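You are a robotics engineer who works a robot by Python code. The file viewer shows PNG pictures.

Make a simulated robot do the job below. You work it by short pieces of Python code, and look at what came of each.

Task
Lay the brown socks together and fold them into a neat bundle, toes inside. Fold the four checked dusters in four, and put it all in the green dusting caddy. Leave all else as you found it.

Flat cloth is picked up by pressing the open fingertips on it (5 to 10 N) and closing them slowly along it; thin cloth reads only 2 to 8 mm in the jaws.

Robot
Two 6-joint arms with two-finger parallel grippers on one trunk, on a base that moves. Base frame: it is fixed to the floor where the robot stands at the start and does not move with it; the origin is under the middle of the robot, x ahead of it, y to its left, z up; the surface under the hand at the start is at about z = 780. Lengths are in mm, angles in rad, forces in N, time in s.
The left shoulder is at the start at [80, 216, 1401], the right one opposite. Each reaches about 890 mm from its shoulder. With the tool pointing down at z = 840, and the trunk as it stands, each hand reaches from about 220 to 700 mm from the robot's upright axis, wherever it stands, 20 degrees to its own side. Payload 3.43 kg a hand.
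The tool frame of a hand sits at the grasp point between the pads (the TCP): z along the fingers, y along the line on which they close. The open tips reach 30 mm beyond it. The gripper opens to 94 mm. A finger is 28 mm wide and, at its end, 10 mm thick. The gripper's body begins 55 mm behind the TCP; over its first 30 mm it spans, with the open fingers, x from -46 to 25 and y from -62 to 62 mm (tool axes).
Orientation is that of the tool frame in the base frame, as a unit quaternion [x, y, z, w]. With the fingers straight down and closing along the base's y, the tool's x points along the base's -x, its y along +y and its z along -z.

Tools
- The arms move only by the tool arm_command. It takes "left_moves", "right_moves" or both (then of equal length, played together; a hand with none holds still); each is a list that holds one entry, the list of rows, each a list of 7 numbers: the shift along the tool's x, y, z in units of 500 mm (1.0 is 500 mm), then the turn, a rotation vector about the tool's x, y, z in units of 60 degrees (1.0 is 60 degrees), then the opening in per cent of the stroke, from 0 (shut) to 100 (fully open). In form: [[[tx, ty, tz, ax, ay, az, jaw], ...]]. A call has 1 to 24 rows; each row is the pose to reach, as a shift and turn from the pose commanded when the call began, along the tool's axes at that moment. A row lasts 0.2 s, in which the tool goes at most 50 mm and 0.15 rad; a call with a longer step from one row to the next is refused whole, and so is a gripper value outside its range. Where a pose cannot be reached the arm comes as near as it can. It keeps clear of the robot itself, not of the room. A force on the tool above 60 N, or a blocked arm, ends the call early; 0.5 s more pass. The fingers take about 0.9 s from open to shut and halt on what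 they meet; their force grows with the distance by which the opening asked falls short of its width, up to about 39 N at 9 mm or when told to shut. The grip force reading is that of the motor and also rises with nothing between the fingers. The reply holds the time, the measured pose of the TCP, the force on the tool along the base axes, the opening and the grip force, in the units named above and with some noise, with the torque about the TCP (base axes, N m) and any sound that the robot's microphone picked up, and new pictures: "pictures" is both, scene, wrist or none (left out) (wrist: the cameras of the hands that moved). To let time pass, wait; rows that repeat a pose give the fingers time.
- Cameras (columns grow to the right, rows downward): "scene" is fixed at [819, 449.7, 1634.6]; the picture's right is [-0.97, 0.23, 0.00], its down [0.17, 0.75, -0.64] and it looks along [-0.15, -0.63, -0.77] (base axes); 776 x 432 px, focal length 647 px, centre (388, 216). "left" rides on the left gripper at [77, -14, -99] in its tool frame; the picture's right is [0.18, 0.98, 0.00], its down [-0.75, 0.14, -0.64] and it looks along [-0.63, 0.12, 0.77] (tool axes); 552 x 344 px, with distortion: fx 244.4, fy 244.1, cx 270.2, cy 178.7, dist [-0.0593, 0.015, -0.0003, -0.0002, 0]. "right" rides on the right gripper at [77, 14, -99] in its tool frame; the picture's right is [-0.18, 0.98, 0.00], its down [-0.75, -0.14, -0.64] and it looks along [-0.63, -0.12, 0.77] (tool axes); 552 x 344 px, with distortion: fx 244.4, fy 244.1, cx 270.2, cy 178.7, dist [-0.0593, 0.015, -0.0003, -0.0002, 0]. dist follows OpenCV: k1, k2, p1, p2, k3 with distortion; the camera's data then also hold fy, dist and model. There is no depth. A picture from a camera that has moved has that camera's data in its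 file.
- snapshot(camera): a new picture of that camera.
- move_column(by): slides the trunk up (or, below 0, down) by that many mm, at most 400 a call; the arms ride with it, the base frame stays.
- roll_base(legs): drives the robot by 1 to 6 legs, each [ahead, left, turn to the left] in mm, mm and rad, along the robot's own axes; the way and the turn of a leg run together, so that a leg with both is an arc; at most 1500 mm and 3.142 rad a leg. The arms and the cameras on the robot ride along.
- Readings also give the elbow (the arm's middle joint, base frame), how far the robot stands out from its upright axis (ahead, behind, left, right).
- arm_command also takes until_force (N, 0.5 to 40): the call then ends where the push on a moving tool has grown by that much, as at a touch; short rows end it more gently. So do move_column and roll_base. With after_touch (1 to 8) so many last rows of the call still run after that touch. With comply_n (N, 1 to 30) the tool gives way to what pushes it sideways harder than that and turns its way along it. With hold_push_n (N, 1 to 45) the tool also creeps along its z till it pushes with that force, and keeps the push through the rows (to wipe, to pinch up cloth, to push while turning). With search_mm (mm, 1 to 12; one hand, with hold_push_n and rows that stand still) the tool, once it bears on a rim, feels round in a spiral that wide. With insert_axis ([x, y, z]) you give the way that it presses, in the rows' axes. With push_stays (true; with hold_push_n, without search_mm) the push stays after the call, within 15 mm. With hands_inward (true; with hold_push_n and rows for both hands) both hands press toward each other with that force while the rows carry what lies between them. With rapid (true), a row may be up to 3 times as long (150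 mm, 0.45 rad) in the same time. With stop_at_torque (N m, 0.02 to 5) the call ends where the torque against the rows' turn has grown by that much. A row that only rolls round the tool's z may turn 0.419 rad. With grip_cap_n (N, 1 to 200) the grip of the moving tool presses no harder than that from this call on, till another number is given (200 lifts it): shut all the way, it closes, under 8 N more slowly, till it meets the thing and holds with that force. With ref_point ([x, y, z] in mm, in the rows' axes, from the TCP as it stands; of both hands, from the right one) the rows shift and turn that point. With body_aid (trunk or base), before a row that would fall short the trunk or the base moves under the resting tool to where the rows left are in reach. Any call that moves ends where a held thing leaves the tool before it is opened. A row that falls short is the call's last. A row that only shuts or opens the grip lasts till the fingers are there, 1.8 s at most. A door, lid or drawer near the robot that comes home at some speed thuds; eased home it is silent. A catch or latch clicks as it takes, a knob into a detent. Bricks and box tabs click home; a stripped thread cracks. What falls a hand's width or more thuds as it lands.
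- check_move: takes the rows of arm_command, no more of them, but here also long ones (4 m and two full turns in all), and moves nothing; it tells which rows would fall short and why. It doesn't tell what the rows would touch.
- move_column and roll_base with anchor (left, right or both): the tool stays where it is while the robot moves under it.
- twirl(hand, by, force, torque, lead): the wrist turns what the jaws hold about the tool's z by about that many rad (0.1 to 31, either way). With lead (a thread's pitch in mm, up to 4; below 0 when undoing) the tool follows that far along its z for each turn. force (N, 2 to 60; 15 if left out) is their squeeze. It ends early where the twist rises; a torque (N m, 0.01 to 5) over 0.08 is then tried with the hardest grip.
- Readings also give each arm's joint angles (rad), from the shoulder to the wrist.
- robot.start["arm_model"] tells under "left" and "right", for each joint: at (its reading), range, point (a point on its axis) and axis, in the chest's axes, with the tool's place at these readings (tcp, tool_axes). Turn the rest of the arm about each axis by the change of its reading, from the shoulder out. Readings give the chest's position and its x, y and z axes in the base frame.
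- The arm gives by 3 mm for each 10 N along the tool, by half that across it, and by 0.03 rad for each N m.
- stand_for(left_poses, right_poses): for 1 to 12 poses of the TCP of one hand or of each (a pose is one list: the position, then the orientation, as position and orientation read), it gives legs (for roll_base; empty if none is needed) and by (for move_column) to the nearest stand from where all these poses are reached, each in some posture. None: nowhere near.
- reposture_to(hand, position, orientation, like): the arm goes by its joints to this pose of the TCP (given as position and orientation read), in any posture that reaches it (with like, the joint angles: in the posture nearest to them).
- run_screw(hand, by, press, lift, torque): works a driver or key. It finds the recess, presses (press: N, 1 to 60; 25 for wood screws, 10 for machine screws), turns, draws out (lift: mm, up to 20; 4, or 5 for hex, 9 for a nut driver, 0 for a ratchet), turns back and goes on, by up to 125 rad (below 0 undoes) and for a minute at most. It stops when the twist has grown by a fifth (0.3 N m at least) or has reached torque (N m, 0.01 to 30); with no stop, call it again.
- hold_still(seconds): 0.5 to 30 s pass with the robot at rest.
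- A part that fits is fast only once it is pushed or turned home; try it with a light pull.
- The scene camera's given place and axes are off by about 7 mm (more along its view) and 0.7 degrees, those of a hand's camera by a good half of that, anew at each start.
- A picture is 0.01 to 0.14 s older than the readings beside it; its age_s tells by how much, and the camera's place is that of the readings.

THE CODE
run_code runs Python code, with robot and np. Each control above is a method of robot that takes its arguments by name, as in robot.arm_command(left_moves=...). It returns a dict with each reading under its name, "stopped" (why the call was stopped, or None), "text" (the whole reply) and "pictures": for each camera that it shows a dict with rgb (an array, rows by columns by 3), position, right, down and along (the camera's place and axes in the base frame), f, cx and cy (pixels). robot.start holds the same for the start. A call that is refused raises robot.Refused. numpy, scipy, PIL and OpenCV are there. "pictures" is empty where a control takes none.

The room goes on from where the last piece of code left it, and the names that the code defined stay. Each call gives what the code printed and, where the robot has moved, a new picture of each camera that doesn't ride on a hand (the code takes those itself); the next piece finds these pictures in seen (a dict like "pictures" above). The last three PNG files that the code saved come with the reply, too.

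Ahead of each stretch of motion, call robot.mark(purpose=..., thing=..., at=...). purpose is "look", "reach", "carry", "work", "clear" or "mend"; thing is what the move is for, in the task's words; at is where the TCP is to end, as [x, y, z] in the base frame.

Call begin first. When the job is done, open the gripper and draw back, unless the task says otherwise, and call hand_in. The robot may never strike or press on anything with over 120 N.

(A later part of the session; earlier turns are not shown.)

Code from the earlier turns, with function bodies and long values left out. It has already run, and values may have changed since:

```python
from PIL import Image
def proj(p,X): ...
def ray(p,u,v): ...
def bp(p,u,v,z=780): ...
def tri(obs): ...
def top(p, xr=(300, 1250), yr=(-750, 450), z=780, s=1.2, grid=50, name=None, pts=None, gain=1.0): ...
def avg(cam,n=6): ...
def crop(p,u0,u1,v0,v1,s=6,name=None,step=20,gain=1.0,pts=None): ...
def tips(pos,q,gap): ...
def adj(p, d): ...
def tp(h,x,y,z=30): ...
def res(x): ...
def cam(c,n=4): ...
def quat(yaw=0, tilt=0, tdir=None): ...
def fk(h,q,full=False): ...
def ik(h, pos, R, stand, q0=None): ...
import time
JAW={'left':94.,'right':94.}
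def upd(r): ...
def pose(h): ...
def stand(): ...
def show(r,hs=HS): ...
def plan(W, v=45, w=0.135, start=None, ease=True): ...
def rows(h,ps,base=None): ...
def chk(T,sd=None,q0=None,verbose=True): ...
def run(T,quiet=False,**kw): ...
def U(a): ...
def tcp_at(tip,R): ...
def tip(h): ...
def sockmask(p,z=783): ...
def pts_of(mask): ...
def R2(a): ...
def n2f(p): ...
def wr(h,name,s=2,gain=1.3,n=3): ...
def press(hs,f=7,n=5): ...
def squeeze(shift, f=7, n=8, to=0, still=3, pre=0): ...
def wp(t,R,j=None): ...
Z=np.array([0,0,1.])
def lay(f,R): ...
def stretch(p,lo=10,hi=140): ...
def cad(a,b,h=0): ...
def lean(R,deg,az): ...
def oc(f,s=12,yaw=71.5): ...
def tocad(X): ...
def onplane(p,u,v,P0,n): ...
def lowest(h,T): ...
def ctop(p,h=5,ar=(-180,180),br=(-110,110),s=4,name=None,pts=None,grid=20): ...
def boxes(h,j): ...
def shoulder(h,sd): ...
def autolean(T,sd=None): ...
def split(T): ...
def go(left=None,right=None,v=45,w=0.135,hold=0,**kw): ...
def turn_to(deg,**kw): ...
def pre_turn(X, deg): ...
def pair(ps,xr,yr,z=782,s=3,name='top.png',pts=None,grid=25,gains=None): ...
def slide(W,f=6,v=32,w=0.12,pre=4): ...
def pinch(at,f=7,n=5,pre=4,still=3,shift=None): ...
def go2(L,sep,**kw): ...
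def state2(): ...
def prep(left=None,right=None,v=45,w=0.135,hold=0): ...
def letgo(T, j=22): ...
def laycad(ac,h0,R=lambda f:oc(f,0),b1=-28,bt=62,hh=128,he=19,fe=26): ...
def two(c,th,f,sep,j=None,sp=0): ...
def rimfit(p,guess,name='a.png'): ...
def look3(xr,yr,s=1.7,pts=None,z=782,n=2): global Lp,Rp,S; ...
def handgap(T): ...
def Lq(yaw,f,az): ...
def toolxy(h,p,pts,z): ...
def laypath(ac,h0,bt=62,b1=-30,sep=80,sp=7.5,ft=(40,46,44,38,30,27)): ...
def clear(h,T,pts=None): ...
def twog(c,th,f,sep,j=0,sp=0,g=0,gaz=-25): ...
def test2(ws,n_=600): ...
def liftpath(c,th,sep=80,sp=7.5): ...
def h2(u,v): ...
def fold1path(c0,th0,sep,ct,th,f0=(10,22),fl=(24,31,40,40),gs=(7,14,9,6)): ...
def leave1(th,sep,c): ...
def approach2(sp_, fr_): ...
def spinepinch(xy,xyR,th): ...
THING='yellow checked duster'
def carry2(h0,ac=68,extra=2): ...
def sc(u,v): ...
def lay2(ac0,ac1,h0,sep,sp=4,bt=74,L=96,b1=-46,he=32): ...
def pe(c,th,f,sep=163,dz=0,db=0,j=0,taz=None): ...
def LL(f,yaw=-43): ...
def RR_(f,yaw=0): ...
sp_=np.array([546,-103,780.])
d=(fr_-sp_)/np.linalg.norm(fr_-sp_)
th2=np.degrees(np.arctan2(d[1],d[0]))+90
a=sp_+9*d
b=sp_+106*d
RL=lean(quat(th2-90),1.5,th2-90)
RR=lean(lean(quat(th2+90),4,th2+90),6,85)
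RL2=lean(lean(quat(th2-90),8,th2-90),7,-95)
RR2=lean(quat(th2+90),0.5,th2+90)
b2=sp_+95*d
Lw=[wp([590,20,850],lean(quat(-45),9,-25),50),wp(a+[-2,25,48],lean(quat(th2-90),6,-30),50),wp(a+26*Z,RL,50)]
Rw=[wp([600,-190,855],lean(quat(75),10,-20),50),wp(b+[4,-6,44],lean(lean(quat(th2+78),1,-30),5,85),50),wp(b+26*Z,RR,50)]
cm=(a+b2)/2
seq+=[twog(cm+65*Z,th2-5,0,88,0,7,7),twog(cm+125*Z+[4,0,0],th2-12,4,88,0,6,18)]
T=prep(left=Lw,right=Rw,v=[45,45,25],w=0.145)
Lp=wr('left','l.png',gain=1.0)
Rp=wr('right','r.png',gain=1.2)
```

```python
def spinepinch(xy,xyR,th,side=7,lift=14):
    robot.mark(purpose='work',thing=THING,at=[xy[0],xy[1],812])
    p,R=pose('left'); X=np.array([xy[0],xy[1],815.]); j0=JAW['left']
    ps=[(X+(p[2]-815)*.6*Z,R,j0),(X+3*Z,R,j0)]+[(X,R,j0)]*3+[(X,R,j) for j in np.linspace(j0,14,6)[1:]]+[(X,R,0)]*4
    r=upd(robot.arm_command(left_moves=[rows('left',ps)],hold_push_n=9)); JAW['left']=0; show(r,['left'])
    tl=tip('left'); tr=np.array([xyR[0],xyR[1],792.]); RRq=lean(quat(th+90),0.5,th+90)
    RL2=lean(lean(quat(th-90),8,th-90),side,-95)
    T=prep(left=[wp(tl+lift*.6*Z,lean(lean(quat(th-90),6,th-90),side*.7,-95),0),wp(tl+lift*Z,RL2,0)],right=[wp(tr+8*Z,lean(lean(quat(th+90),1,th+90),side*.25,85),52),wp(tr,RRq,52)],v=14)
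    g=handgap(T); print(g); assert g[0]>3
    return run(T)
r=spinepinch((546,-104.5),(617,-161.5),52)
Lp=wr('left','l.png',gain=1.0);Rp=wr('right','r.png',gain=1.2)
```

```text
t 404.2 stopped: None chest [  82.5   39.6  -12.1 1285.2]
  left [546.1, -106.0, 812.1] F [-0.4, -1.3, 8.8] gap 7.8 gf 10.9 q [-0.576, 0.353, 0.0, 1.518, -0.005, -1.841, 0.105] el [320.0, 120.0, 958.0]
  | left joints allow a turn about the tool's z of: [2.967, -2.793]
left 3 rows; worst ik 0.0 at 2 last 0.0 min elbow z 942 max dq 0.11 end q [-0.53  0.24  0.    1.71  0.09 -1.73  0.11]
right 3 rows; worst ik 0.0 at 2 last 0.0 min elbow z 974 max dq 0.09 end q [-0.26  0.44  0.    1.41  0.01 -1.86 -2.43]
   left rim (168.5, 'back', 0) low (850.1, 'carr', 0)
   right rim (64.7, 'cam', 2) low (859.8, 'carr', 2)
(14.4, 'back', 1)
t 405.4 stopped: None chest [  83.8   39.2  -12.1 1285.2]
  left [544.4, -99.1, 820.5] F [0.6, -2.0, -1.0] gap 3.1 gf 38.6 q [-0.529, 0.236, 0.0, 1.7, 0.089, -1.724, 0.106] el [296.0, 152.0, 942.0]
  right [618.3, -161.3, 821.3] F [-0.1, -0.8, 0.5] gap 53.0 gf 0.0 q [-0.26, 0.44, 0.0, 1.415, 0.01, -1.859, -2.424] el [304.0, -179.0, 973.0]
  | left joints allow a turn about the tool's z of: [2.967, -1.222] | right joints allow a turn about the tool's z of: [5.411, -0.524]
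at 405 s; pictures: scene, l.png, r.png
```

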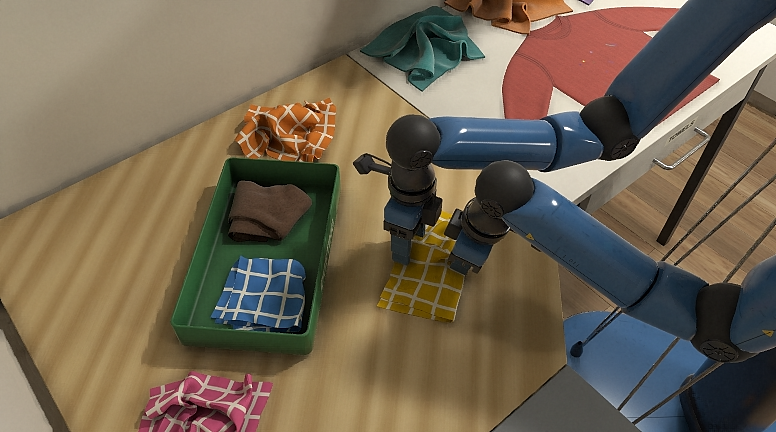

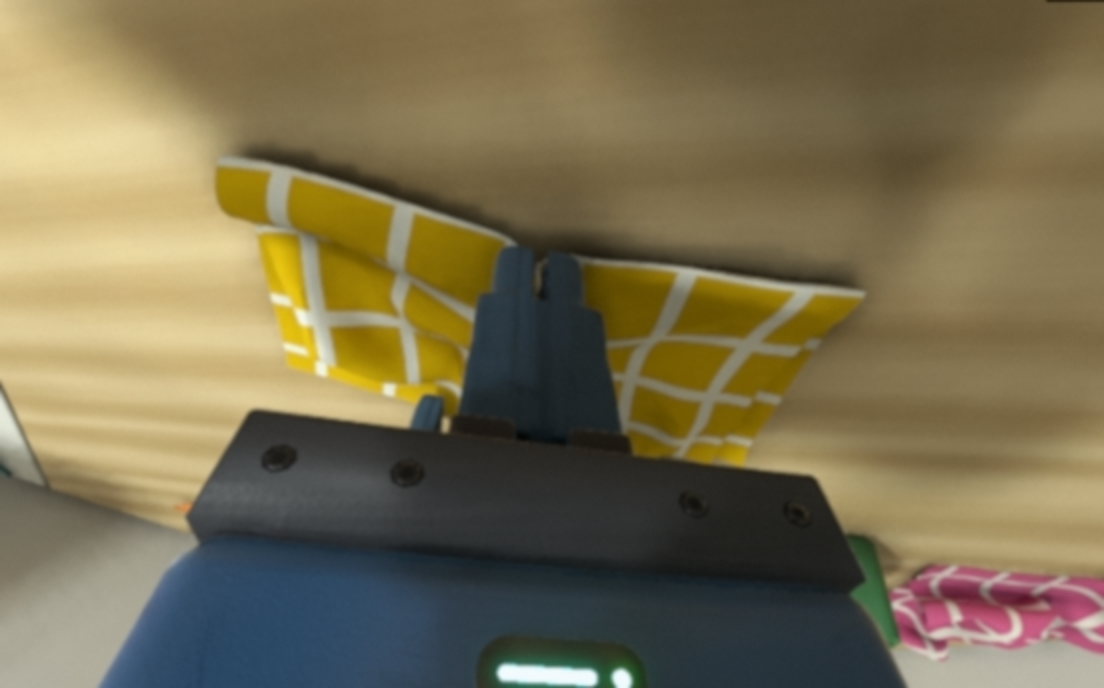

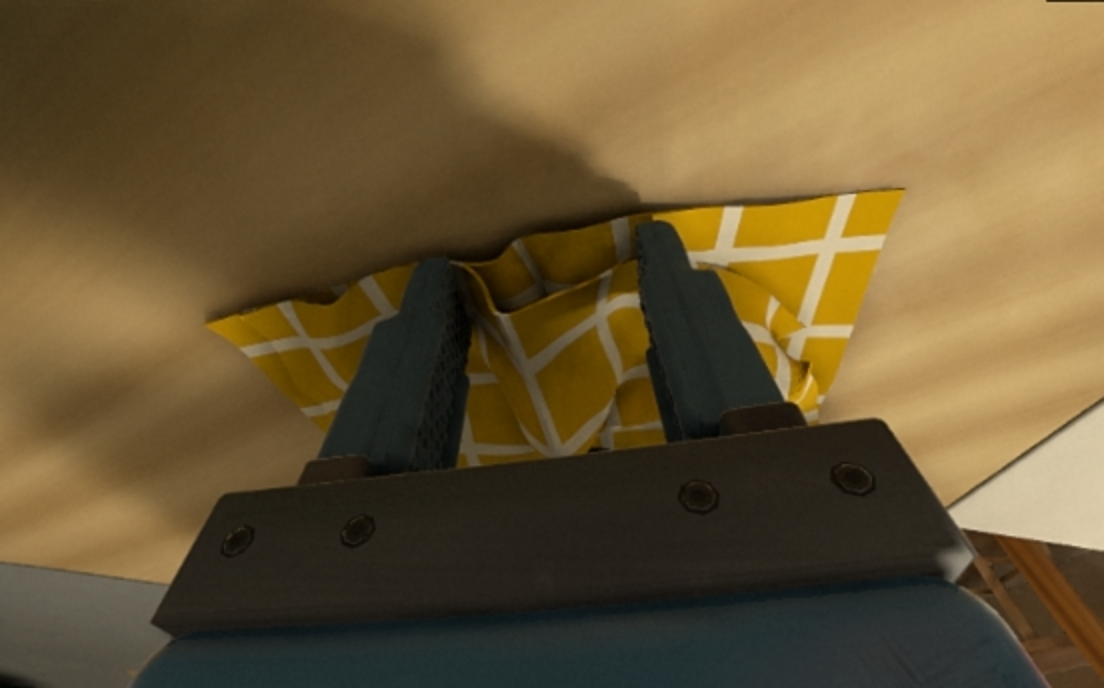

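```python
def edgepinch(xy):
    robot.mark(purpose='work',thing=THING,at=[xy[0],xy[1],812])
    p,R=pose('right'); X=np.array([xy[0],xy[1],815.]); j0=JAW['right']
    ps=[(X+5*Z,R,j0)]+[(X,R,j0)]*4+[(X,R,j) for j in np.linspace(j0,14,7)[1:]]+[(X,R,0)]*4
    r=upd(robot.arm_command(right_moves=[rows('right',ps)],hold_push_n=10)); JAW['right']=0; show(r,['right'])
    return r
def checklift(h=34):
    tl,tr=tip('left'),tip('right'); c,th,sep=state2()
    w=twog([c[0],c[1],780+h],th-2,0,sep+1,0,6,2)
    T=prep(left=[w[0]],right=[w[1]],v=16); g=handgap(T); print(g); assert g[0]>3
    return run(T)
r=edgepinch((622,-156))
Rp=wr('right','a.png',gain=1.4)
r=checklift()
Rp=wr('right','r.png',gain=1.4)
```

```text
t 414.8 stopped: None chest [  82.8   39.8  -12.1 1285.2]
  right [622.1, -155.8, 812.4] F [-0.5, 1.7, 9.9] gap 6.8 gf 6.8 q [-0.269, 0.45, 0.0, 1.368, 0.012, -1.824, -2.417] el [307.0, -177.0, 975.0]
  | right joints allow a turn about the tool's z of: [5.411, -0.524]
left 3 rows; worst ik 0.0 at 1 last 0.0 min elbow z 944 max dq 0.07 end q [-0.58  0.3   0.    1.69 -0.03 -1.86  0.16]
right 3 rows; worst ik 0.0 at 0 last 0.0 min elbow z 978 max dq 0.06 end q [-0.25  0.5   0.    1.39  0.05 -1.94 -2.46]
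   left rim (181.2, 'back', 0) low (859.2, 'carr', 0)
   right rim (60.8, 'cam', 0) low (859.1, 'carr', 0)
(18.4, 'back', 0)
t 415.9 stopped: None chest [  83.8   39.3  -12.1 1285.2]
  left [544.1, -101.4, 843.7] F [0.7, -0.5, -1.7] gap 3.1 gf 39.1 q [-0.585, 0.302, 0.0, 1.691, -0.033, -1.861, 0.166] el [307.0, 131.0, 950.0]
  right [622.6, -159.1, 839.5] F [-2.0, -1.0, -0.8] gap 6.8 gf 6.7 q [-0.25, 0.49, 0.0, 1.389, 0.049, -1.932, -2.466] el [320.0, -180.0, 983.0]
  | left joints allow a turn about the tool's z of: [2.967, -0.698] | right joints allow a turn about the tool's z of: [5.411, -0.524]
at 416 s; pictures: scene, a.png, r.png
```

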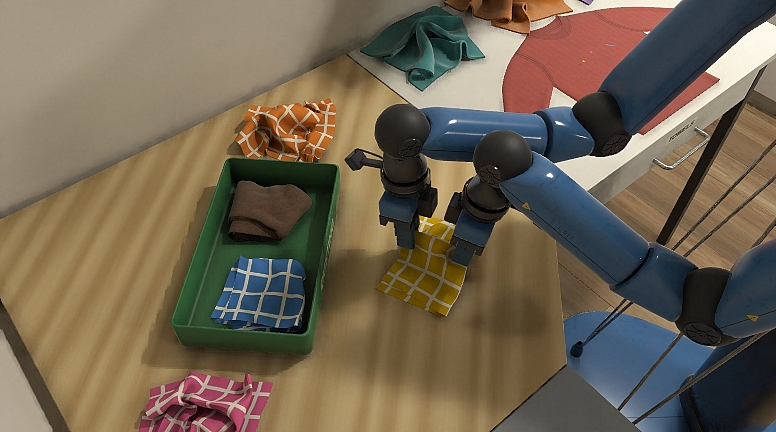

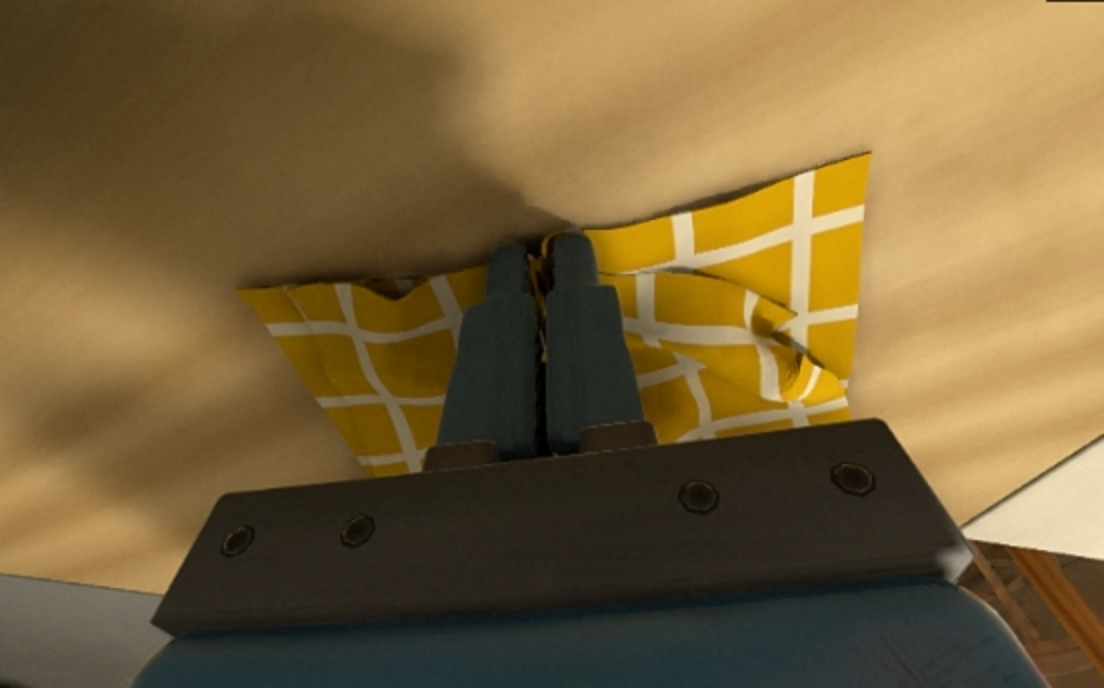

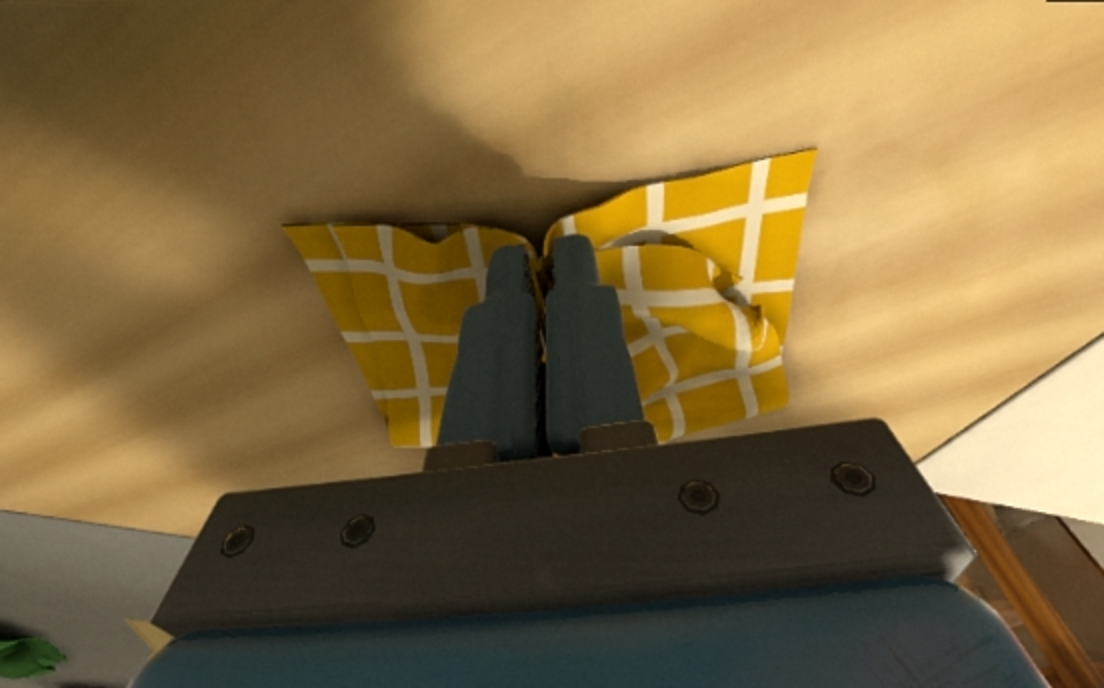

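```python
r=upd(robot.arm_command(right_moves=[[[0,0,0,0,0,0,0]]*2],grip_cap_n=200)); show(r,['right'])
print(r['text'])
Rp=cam('right',4);crop(Rp,220,330,90,200,s=8,name='r.png',step=0,gain=2.0)
```

```text
t 416.3 stopped: None chest [  83.6   39.3  -12.1 1285.2]
  right [622.6, -158.9, 839.5] F [-2.0, -1.1, -0.8] gap 6.8 gf 6.7 q [-0.25, 0.49, 0.0, 1.388, 0.049, -1.93, -2.466] el [320.0, -180.0, 983.0]
  | right joints allow a turn about the tool's z of: [5.411, -0.524]
time: 416.3
left_position: [543.9, -101.5, 843.7]
left_orientation: [0.304, 0.95, -0.017, 0.066]
left_wrist_force: [0.8, -0.4, -2.0]
left_mean force: [0.9, -0.32, -1.88]
left_ft_torque: [0.09, 0.26, -0.24]
left_finger_gap: 3.1
left_gripper_force: 38.5
left_joint angles: [-0.585, 0.302, 0.0, 1.691, -0.033, -1.861, 0.166]
left_elbow: [307.0, 131.0, 950.0]
right_position: [622.6, -158.9, 839.5]
right_orientation: [0.952, -0.305, -0.033, -0.012]
right_wrist_force: [-2.0, -1.1, -0.8]
right_mean force: [-2.02, -1.07, -0.86]
right_ft_torque: [0.23, -0.08, -0.01]
right_finger_gap: 6.8
right_gripper_force: 6.7
right_joint angles: [-0.25, 0.49, 0.0, 1.388, 0.049, -1.93, -2.466]
right_elbow: [320.0, -180.0, 983.0]
right joints allow a turn about the tool's z of: [5.411, -0.524]
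trunk travel left (down, up): [-617.0, 223.0]
robot x, y, heading: [82.6, 37.2, -0.21]
stands out: [670.0, 400.0, 350.0, 340.0]
chest position: [83.6, 39.3, 1285.2]
chest axes: [[0.9779, -0.2089, -0.0003], [0.2089, 0.9779, 0.0], [0.0003, -0.0001, 1.0]]
at 416 s; pictures: scene, r.png
```

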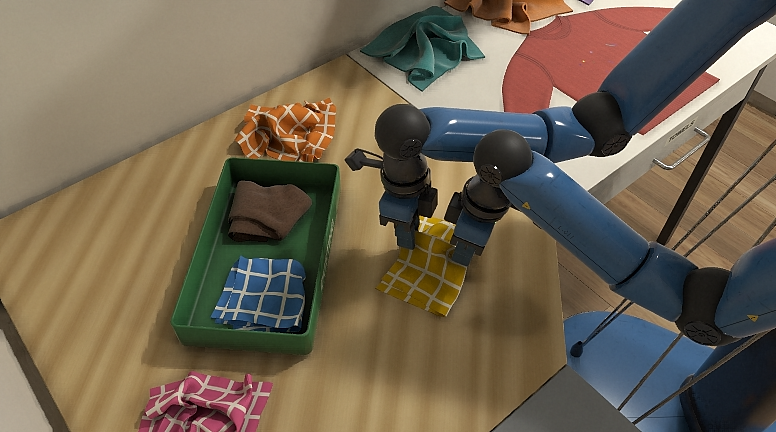

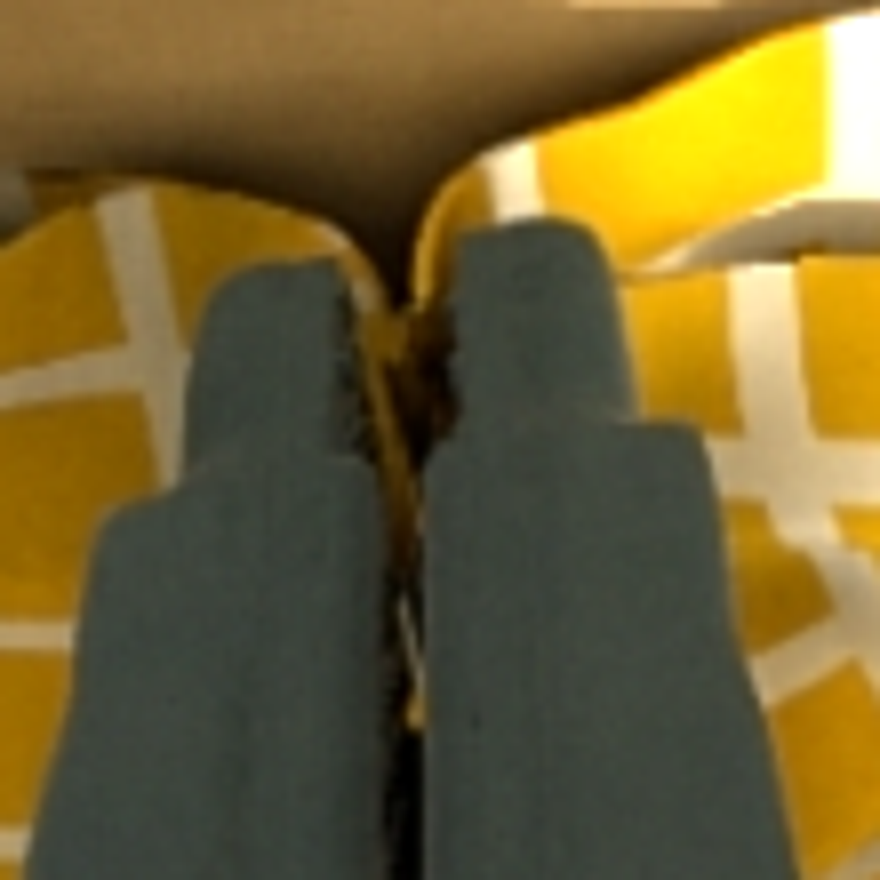

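```python
c,th,sep=state2(); print(c,th,sep); c2=np.array([c[0],c[1],780.]); SEP2=sep
robot.mark(purpose='work',thing=THING,at=[590,-130,885])
w=twog(c2+78*Z+[3,0,0],th-5,1,SEP2,0,6,9)
r=go(left=[w[0]],right=[w[1]],v=22)
A=cam('right',2); time.sleep(1.0); B=cam('right',2)
I=Image.new('RGB',(1500,800)); I.paste(crop(A,190,340,60,220,s=5,step=0,gain=1.7),(0,0)); I.paste(crop(B,190,340,60,220,s=5,step=0,gain=1.7),(750,0)); I.save('r.png')
```

```text
[ 584.14 -130.64  811.78] 53.75763070687711 91.3400122544088
left 4 rows; worst ik 0.0 at 1 last 0.0 min elbow z 947 max dq 0.06 end q [-0.6   0.28  0.    1.86 -0.09 -1.88  0.05]
right 4 rows; worst ik 0.0 at 1 last 0.0 min elbow z 975 max dq 0.08 end q [-0.26  0.45  0.    1.61  0.01 -1.99 -2.37]
   left rim (188.5, 'back', 0) low (885.9, 'carr', 0)
   right rim (84.6, 'cam', 0) low (885.8, 'carr', 0)
t 417.5 stopped: None chest [  83.6   39.4  -12.1 1285.2]
  left [545.3, -96.9, 886.3] F [-0.5, -0.7, -1.0] gap 3.1 gf 39.4 q [-0.599, 0.272, 0.0, 1.861, -0.086, -1.88, 0.051] el [299.0, 137.0, 946.0]
  right [619.0, -160.8, 887.7] F [-0.1, -0.4, -0.2] gap 6.8 gf 6.5 q [-0.26, 0.449, 0.0, 1.614, 0.012, -1.99, -2.367] el [307.0, -179.0, 975.0]
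  | left joints allow a turn about the tool's z of: [2.967, -0.873] | right joints allow a turn about the tool's z of: [5.236, -0.524]
at 418 s; pictures: scene, r.png
```

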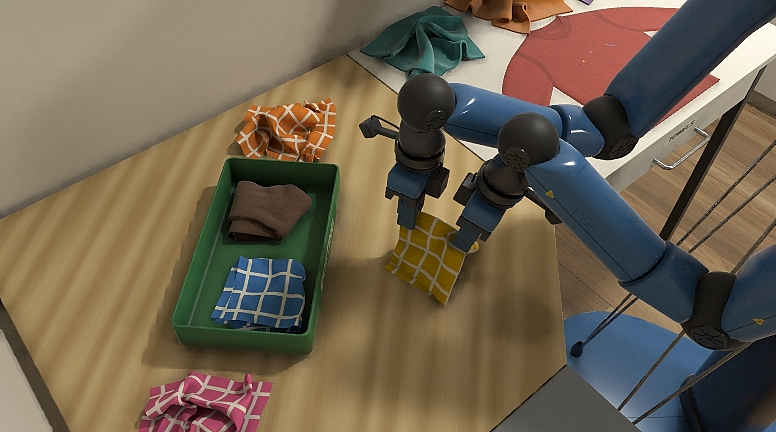

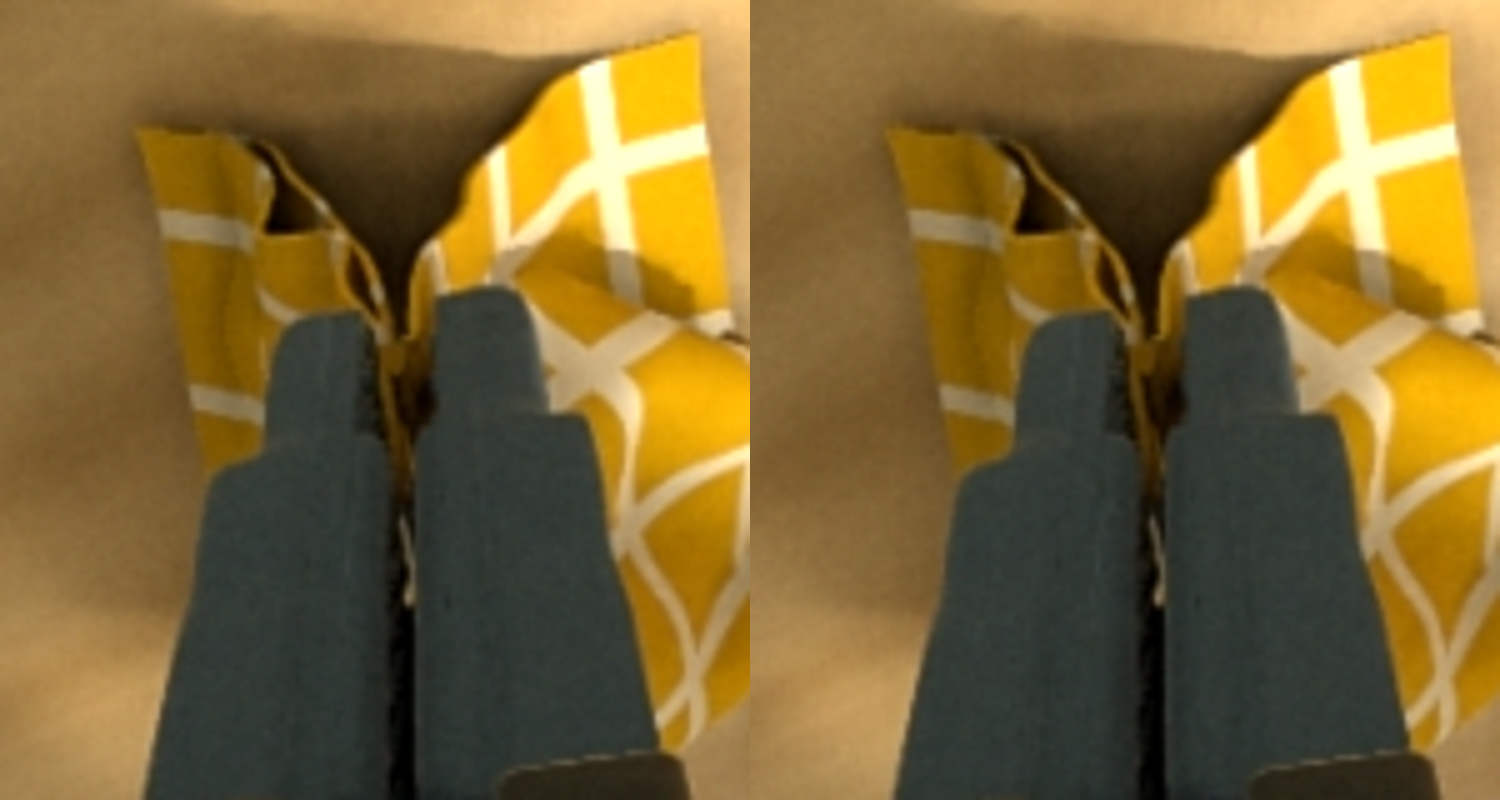

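```python
def carry3(h0,ac=58):
    c,th,sep=state2(); c2=np.array([c[0],c[1],780.]); s2=sep+1
    robot.mark(purpose='carry',thing=THING,at=list(map(float,cad(ac,50,h0+140))))
    mid=(c2+cad(ac,-40,0))/2; mid[2]=965
    ws=[twog(c2+128*Z+[8,0,0],th-8,5,s2,0,6,18),twog(mid,(th-18.5)/2-8,27,s2,0,5,6),two(cad(ac,35,max(h0+155,184)),-18.5,42,s2,0,5),two(cad(ac,64,h0+125),-18.5,48,s2,0,5)]
    T=prep(left=[w[0] for w in ws],right=[w[1] for w in ws],v=[28,34,34,28],w=0.115)
    g=handgap(T); print(g); assert g[0]>3
    r=run(T); time.sleep(0.6); return s2
SEP2=carry3(14)
Lp=wr('left','l.png',gain=1.1);Rp=wr('right','r.png',gain=1.4);S=cam('scene',3);crop(S,150,380,140,370,s=4,name='s.png',step=0,gain=1.3)
```

```text
left 17 rows; worst ik 0.0 at 1 last 0.0 min elbow z 945 max dq 0.18 end q [-0.23  0.94  0.    0.68 -0.   -0.77 -1.49]
right 17 rows; worst ik 0.9 at 0 last 0.0 min elbow z 965 max dq 0.16 end q [-0.25  0.87  0.    0.81 -0.24 -0.87 -1.17]
   left rim (76.1, 'fing', 16) low (929.7, 'carr', 0)
   right rim (76.1, 'fing', 16) low (930.0, 'body', 16)
(15.3, 'back', 5)
t 421.6 stopped: None chest [  83.7   39.4  -12.1 1285.2]
  left [916.3, -102.3, 941.5] F [-1.8, -3.1, -1.6] gap 3.1 gf 38.9 q [-0.232, 0.934, 0.0, 0.689, -0.005, -0.782, -1.491] el [490.0, 99.0, 1099.0]
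  right [885.8, -195.0, 940.7] F [-1.2, 0.0, -1.4] gap 6.8 gf 6.5 q [-0.25, 0.866, 0.0, 0.817, -0.239, -0.871, -1.173] el [416.0, -176.0, 1079.0]
  | left joints allow a turn about the tool's z of: [1.396, -2.618] | right joints allow a turn about the tool's z of: [2.618, -1.745]
at 423 s; pictures: scene, l.png, r.png, s.png
```

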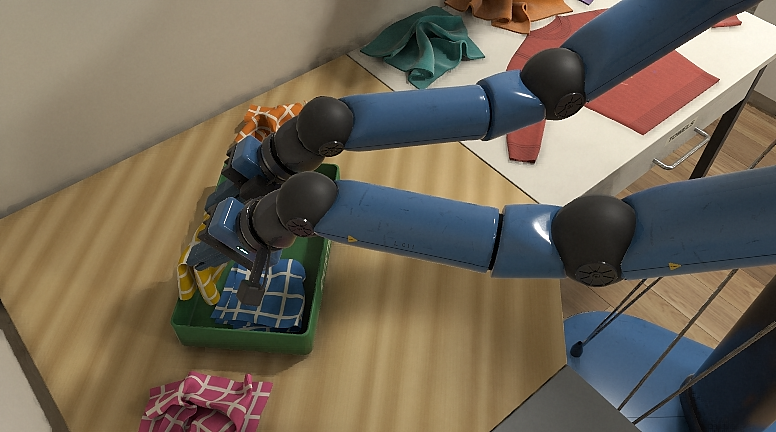

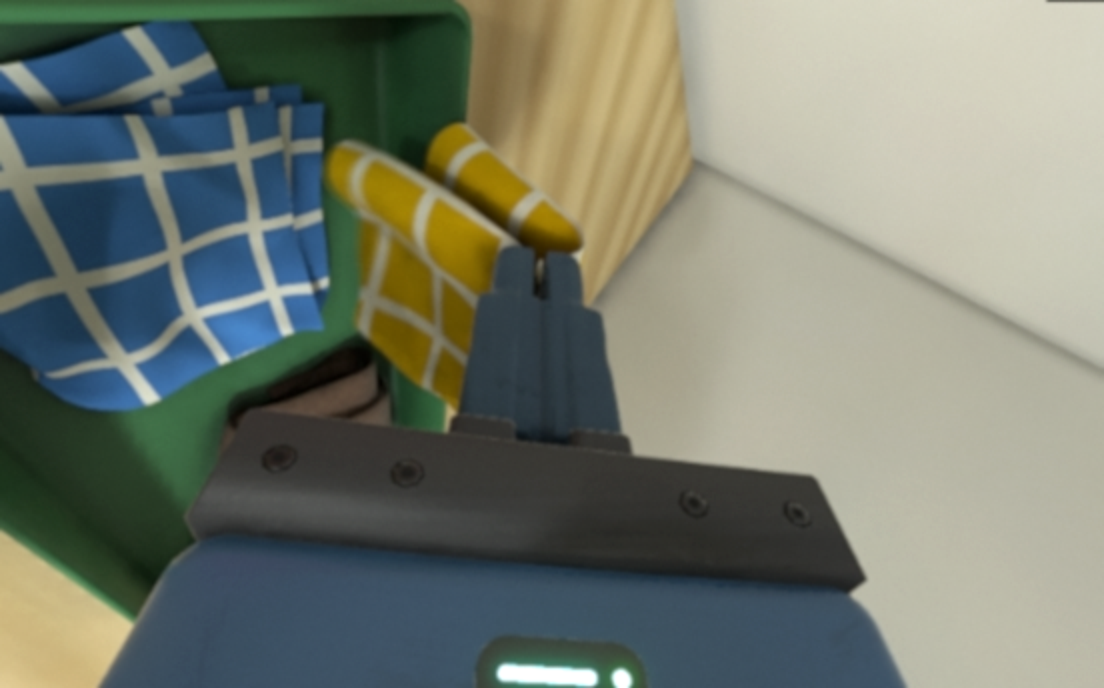

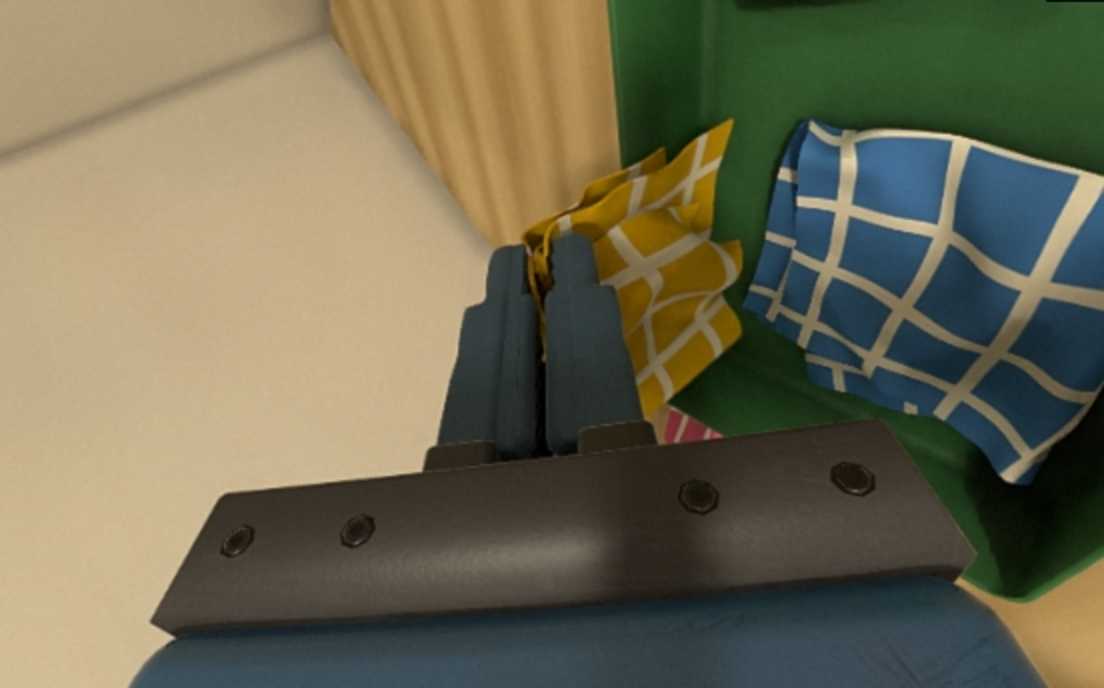

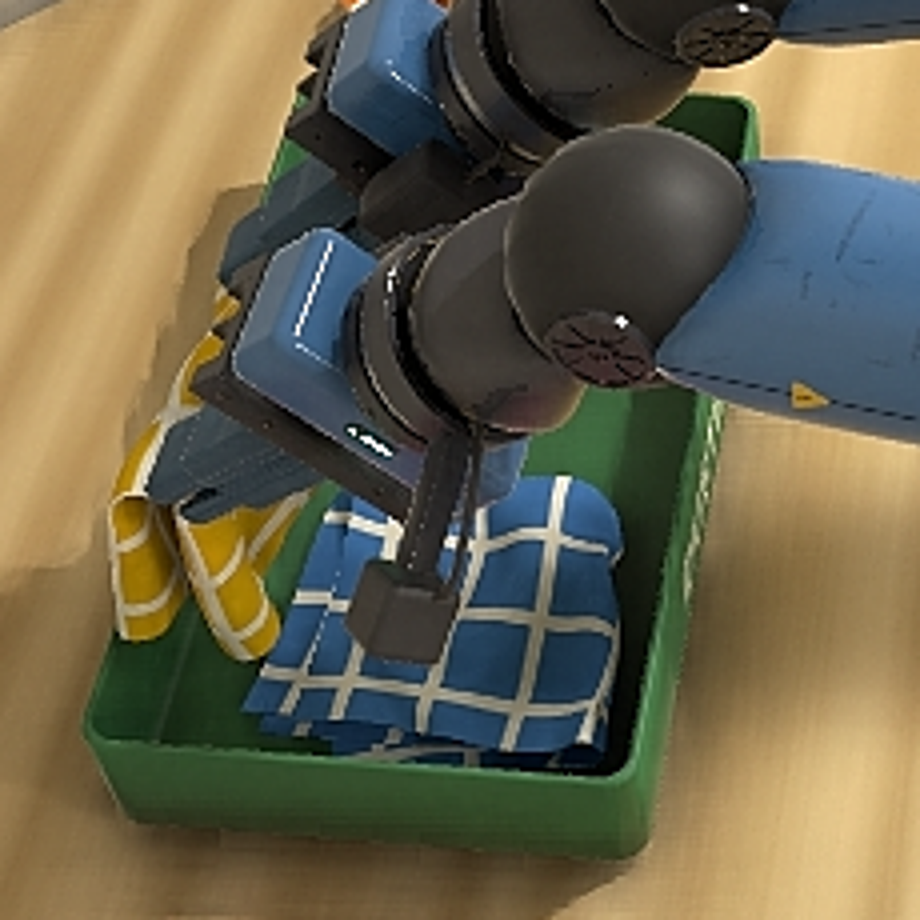

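```python
Rp=cam('right',5);crop(Rp,250,390,45,215,s=6,name='r.png',step=10,gain=1.9)
for nm,obs in (('near spine s',[(Lp,*h2(345,143)),(S,*sc(245,658))]),('near spine r',[(Lp,*h2(335,160)),(Rp,*h2(740,335))]),('far spine',[(Lp,*h2(458,125)),(S,*sc(128,638))]),('near outer edge',[(Lp,*h2(356,322)),(Rp,*h2(738,242))])):
    X,e=tri(obs); print(nm,np.round(tocad(X)),np.round(e,1))
for z in (805,815,825): print(z,np.round(tocad(bp(Rp,*h2(732,120),z))),round(np.linalg.norm(bp(Rp,*h2(732,120),z)-tip('right'))),np.round(tocad(bp(Rp,*h2(664,148),z))))
print(np.round(tocad(tip('left'))),np.round(tocad(tip('right'))))
```

```text
near spine s [118.  54.  47.] [1.2 1.2]
near spine r [106.  55.  38.] [0.7 0.7]
far spine [128.  89.  70.] [0.9 0.9]
near outer edge [38. 48. 57.] [1.6 1.6]
805 [ 9. 76. 23.] 116 [ 26. 110.  23.]
815 [ 4. 71. 33.] 106 [ 21. 103.  33.]
825 [-0. 65. 43.] 96 [16. 95. 43.]
[104.  63. 139.] [ 12.  64. 139.]
at 423 s; pictures: r.png
```

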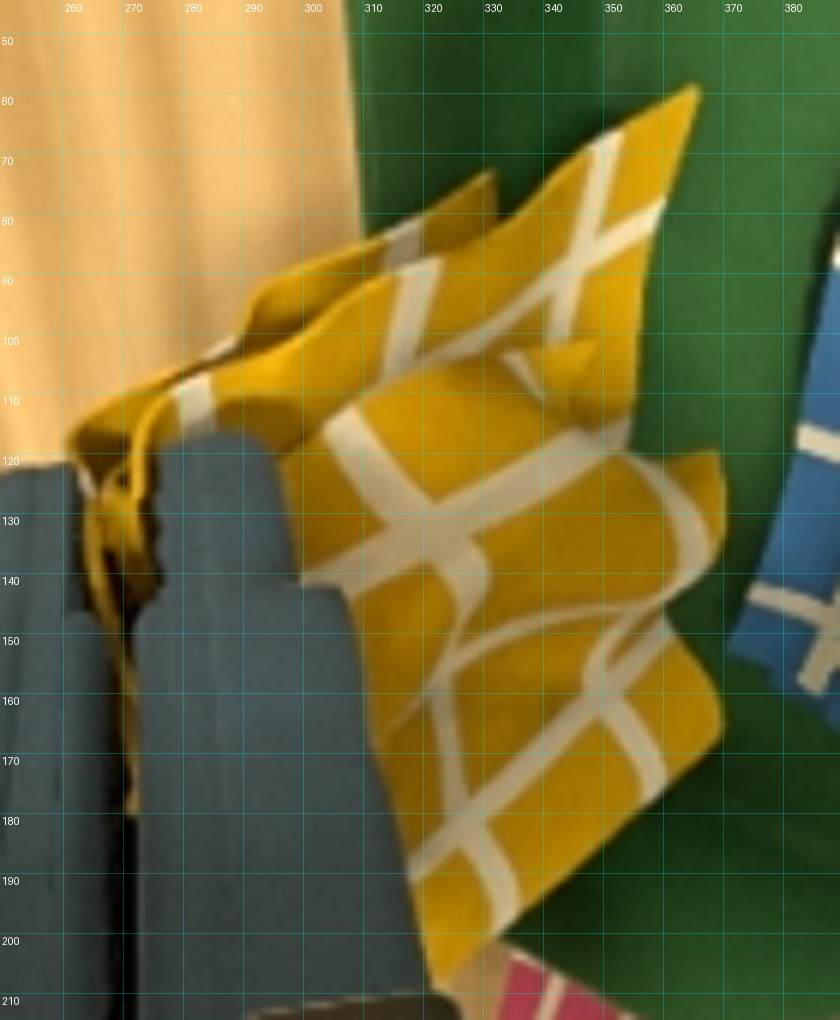

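```python
ws=lay2(64,66,11,SEP2,sp=5,bt=72,L=92,b1=-46,he=32)
robot.mark(purpose='work',thing=THING,at=list(map(float,cad(66,-55,60))))
T=prep(left=[w[0] for w in ws],right=[w[1] for w in ws],v=22,w=0.1)
print(handgap(T)); assert handgap(T)[0]>4
r=run(T)
Lp=wr('left','l.png',gain=1.1);Rp=wr('right','r.png',gain=1.5);S=cam('scene',3);crop(S,150,380,140,370,s=4,name='s.png',step=0,gain=1.3)
```

```text
left 10 rows; worst ik 0.0 at 2 last 0.0 min elbow z 1054 max dq 0.21 end q [-0.22  0.91  0.    0.6   0.06 -1.19 -1.49]
right 10 rows; worst ik 0.0 at 7 last 0.0 min elbow z 1045 max dq 0.15 end q [-0.27  0.86  0.    0.71 -0.03 -1.24 -1.2 ]
   left rim (21.3, 'fing', 9) low (868.6, 'carr', 9)
   right rim (21.3, 'fing', 9) low (868.6, 'carr', 9)
(15.4, 'back', 0)
t 425.4 stopped: None chest [  83.6   39.4  -12.1 1285.2]
  left [828.7, -64.6, 843.0] F [-0.4, -1.0, -0.9] gap 3.1 gf 39.5 q [-0.22, 0.913, 0.0, 0.599, 0.059, -1.187, -1.489] el [488.0, 104.0, 1093.0]
  right [796.6, -156.8, 842.6] F [0.1, 0.8, 1.7] gap 6.8 gf 6.1 q [-0.267, 0.853, 0.0, 0.712, -0.038, -1.241, -1.197] el [414.0, -171.0, 1075.0]
  | left joints allow a turn about the tool's z of: [1.396, -2.618] | right joints allow a turn about the tool's z of: [2.618, -1.745]
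at 425 s; pictures: scene, l.png, r.png, s.png
```

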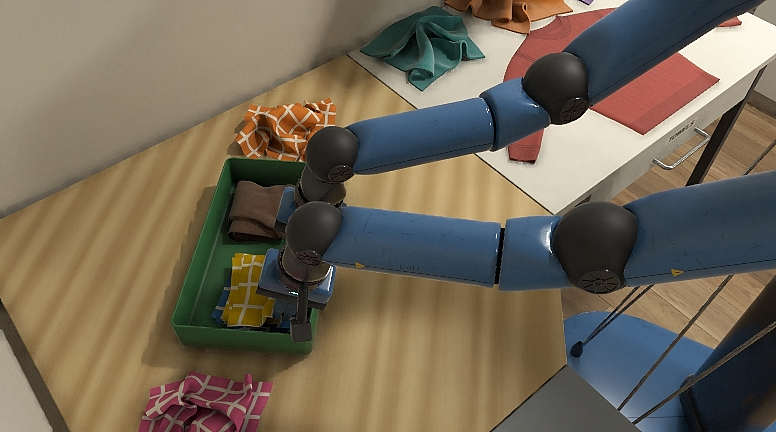

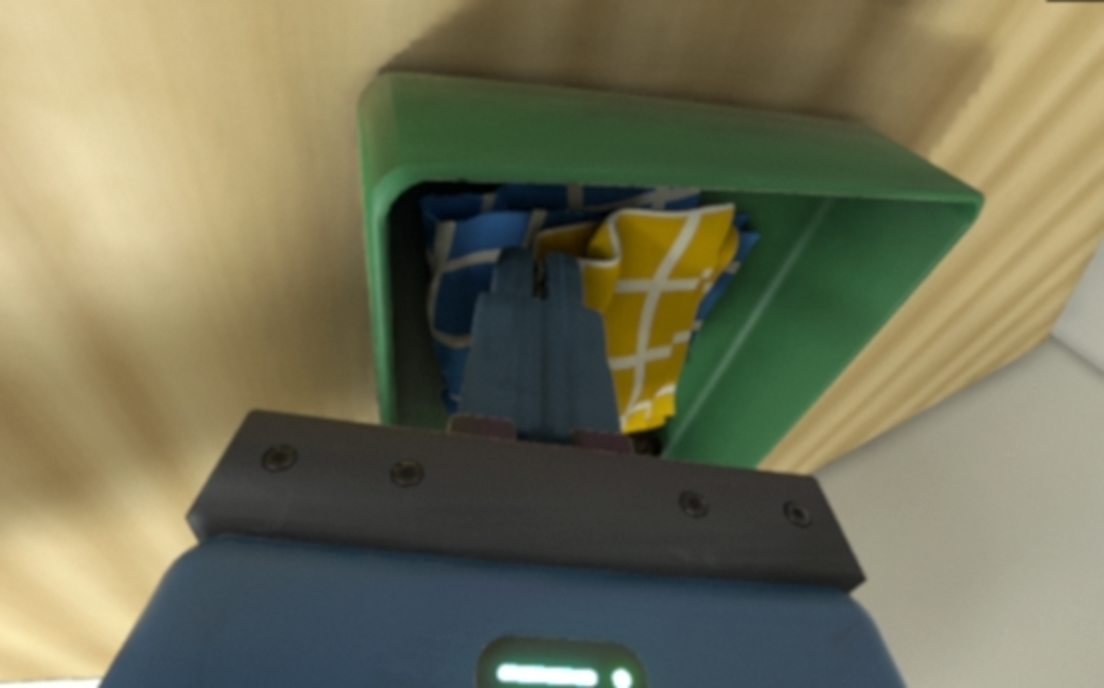

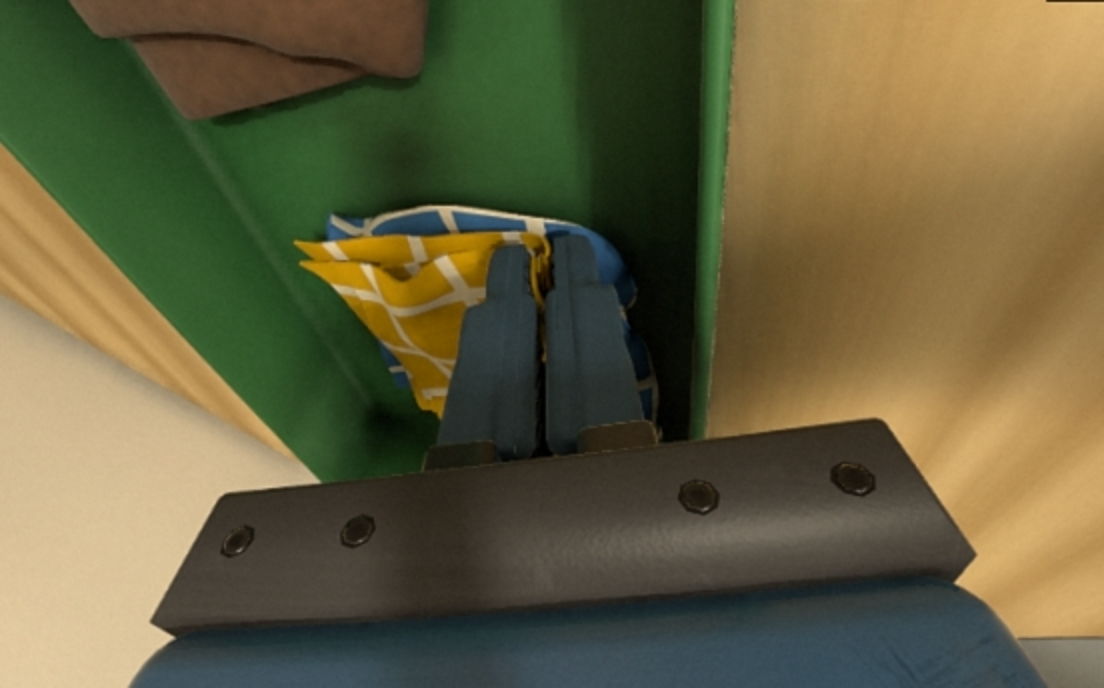

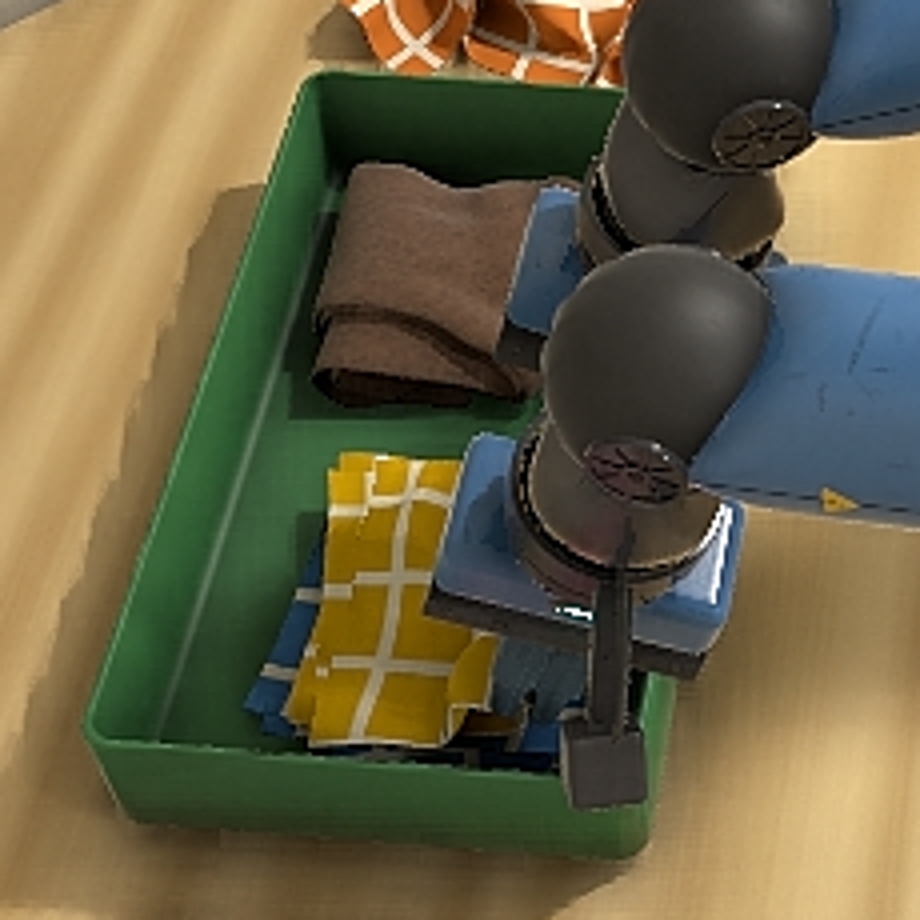

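```python
def release2(ac,b1,he,sep,sp=5):
    robot.mark(purpose='clear',thing=THING,at=list(map(float,cad(ac,-75,he+100))))
    w0=two(cad(ac,b1-3,he+1),-18.5,18,sep,16,sp)
    w1=two(cad(ac,b1-14,he+24),-18.5,18,sep,22,sp); w2=two(cad(ac,b1-26,max(95,he+66)),-18.5,22,sep+6,22,sp)
    T=prep(left=[w1[0],w2[0]],right=[w1[1],w2[1]],v=[14,28])
    T={'left':[w0[0]]*2+[(p,R,max(j,16)) for p,R,j in T['left']],'right':[w0[1]]*2+[(p,R,max(j,16)) for p,R,j in T['right']]}
    c=clear('left',T['left']); print(c); assert c[0]>3
    return run(T)
r=release2(66,-46,32,SEP2)
THING='pink checked duster'
robot.mark(purpose='reach',thing=THING,at=[845,45,875])
T=prep(left=[wp([822,0,888],lean(quat(-80),24,-16),14),wp([858,42,850],lean(quat(-30),26,-14),9)],right=[wp([680,-230,895],lean(quat(62),18,-15),30),wp([520,-380,870],lean(quat(48),14,-25),42)],v=45,w=0.145)
print(handgap(T))
r=run(T)
S=cam('scene',4);crop(S,120,380,140,432,s=4,name='s.png',step=0,gain=1.3);Lp=wr('left','l.png',gain=1.0)
pair([S,Lp],(820,1080),(-40,260),z=783,s=2.6)
```

```text
left 5 rows; worst ik 0.0 at 2 last 0.0 min elbow z 1039 max dq 0.16 end q [-0.22  0.72  0.    1.15  0.05 -1.48 -1.47]
right 5 rows; worst ik 0.0 at 2 last 0.0 min elbow z 1033 max dq 0.15 end q [-0.29  0.7   0.    1.19 -0.07 -1.5  -1.2 ]
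   left rim (4.0, 'fing', 2) low (873.0, 'carr', 0)
   right rim (4.2, 'fing', 2) low (872.9, 'carr', 0)
(4.0, 'fing', 4)
t 428.0 stopped: None chest [  83.9   39.3  -12.1 1285.2]
  left [801.4, -52.8, 907.7] F [-1.0, -1.3, -0.7] gap 22.1 gf 0.0 q [-0.225, 0.726, 0.0, 1.148, 0.042, -1.485, -1.468] el [450.0, 120.0, 1039.0]
  right [769.2, -151.3, 908.5] F [-1.8, 0.2, 1.1] gap 21.8 gf 0.1 q [-0.286, 0.705, 0.0, 1.187, -0.061, -1.506, -1.194] el [379.0, -168.0, 1033.0]
  | left joints allow a turn about the tool's z of: [1.396, -4.363] | right joints allow a turn about the tool's z of: [4.189, -1.745]
left 11 rows; worst ik 0.0 at 2 last 0.0 min elbow z 1021 max dq 0.13 end q [-0.08  0.68  0.    1.11 -0.02 -1.34 -0.23]
right 11 rows; worst ik 0.0 at 2 last 0.0 min elbow z 939 max dq 0.14 end q [ 0.23  0.21  0.    2.    0.   -1.96 -1.28]
   left rim (27.9, 'fing', 0) low (898.2, 'carr', 10)
   right rim (32.8, 'fing', 0) low (923.6, 'carr', 10)
(45.5, 'back', 0)
t 430.8 stopped: None chest [  83.7   39.5  -12.1 1285.2]
  left [845.0, 44.5, 877.0] F [-0.6, -1.5, -1.8] gap 9.9 gf 0.0 q [-0.086, 0.681, 0.0, 1.114, -0.024, -1.333, -0.234] el [452.0, 159.0, 1027.0]
  right [514.2, -378.4, 899.0] F [-1.7, 1.8, -0.5] gap 42.8 gf 0.0 q [0.236, 0.213, 0.0, 1.995, 0.0, -1.958, -1.286] el [218.0, -237.0, 939.0]
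  | left joints allow a turn about the tool's z of: [2.618, -3.142] | right joints allow a turn about the tool's z of: [4.189, -1.571]
at 431 s; pictures: scene, s.png, l.png, top.png
```

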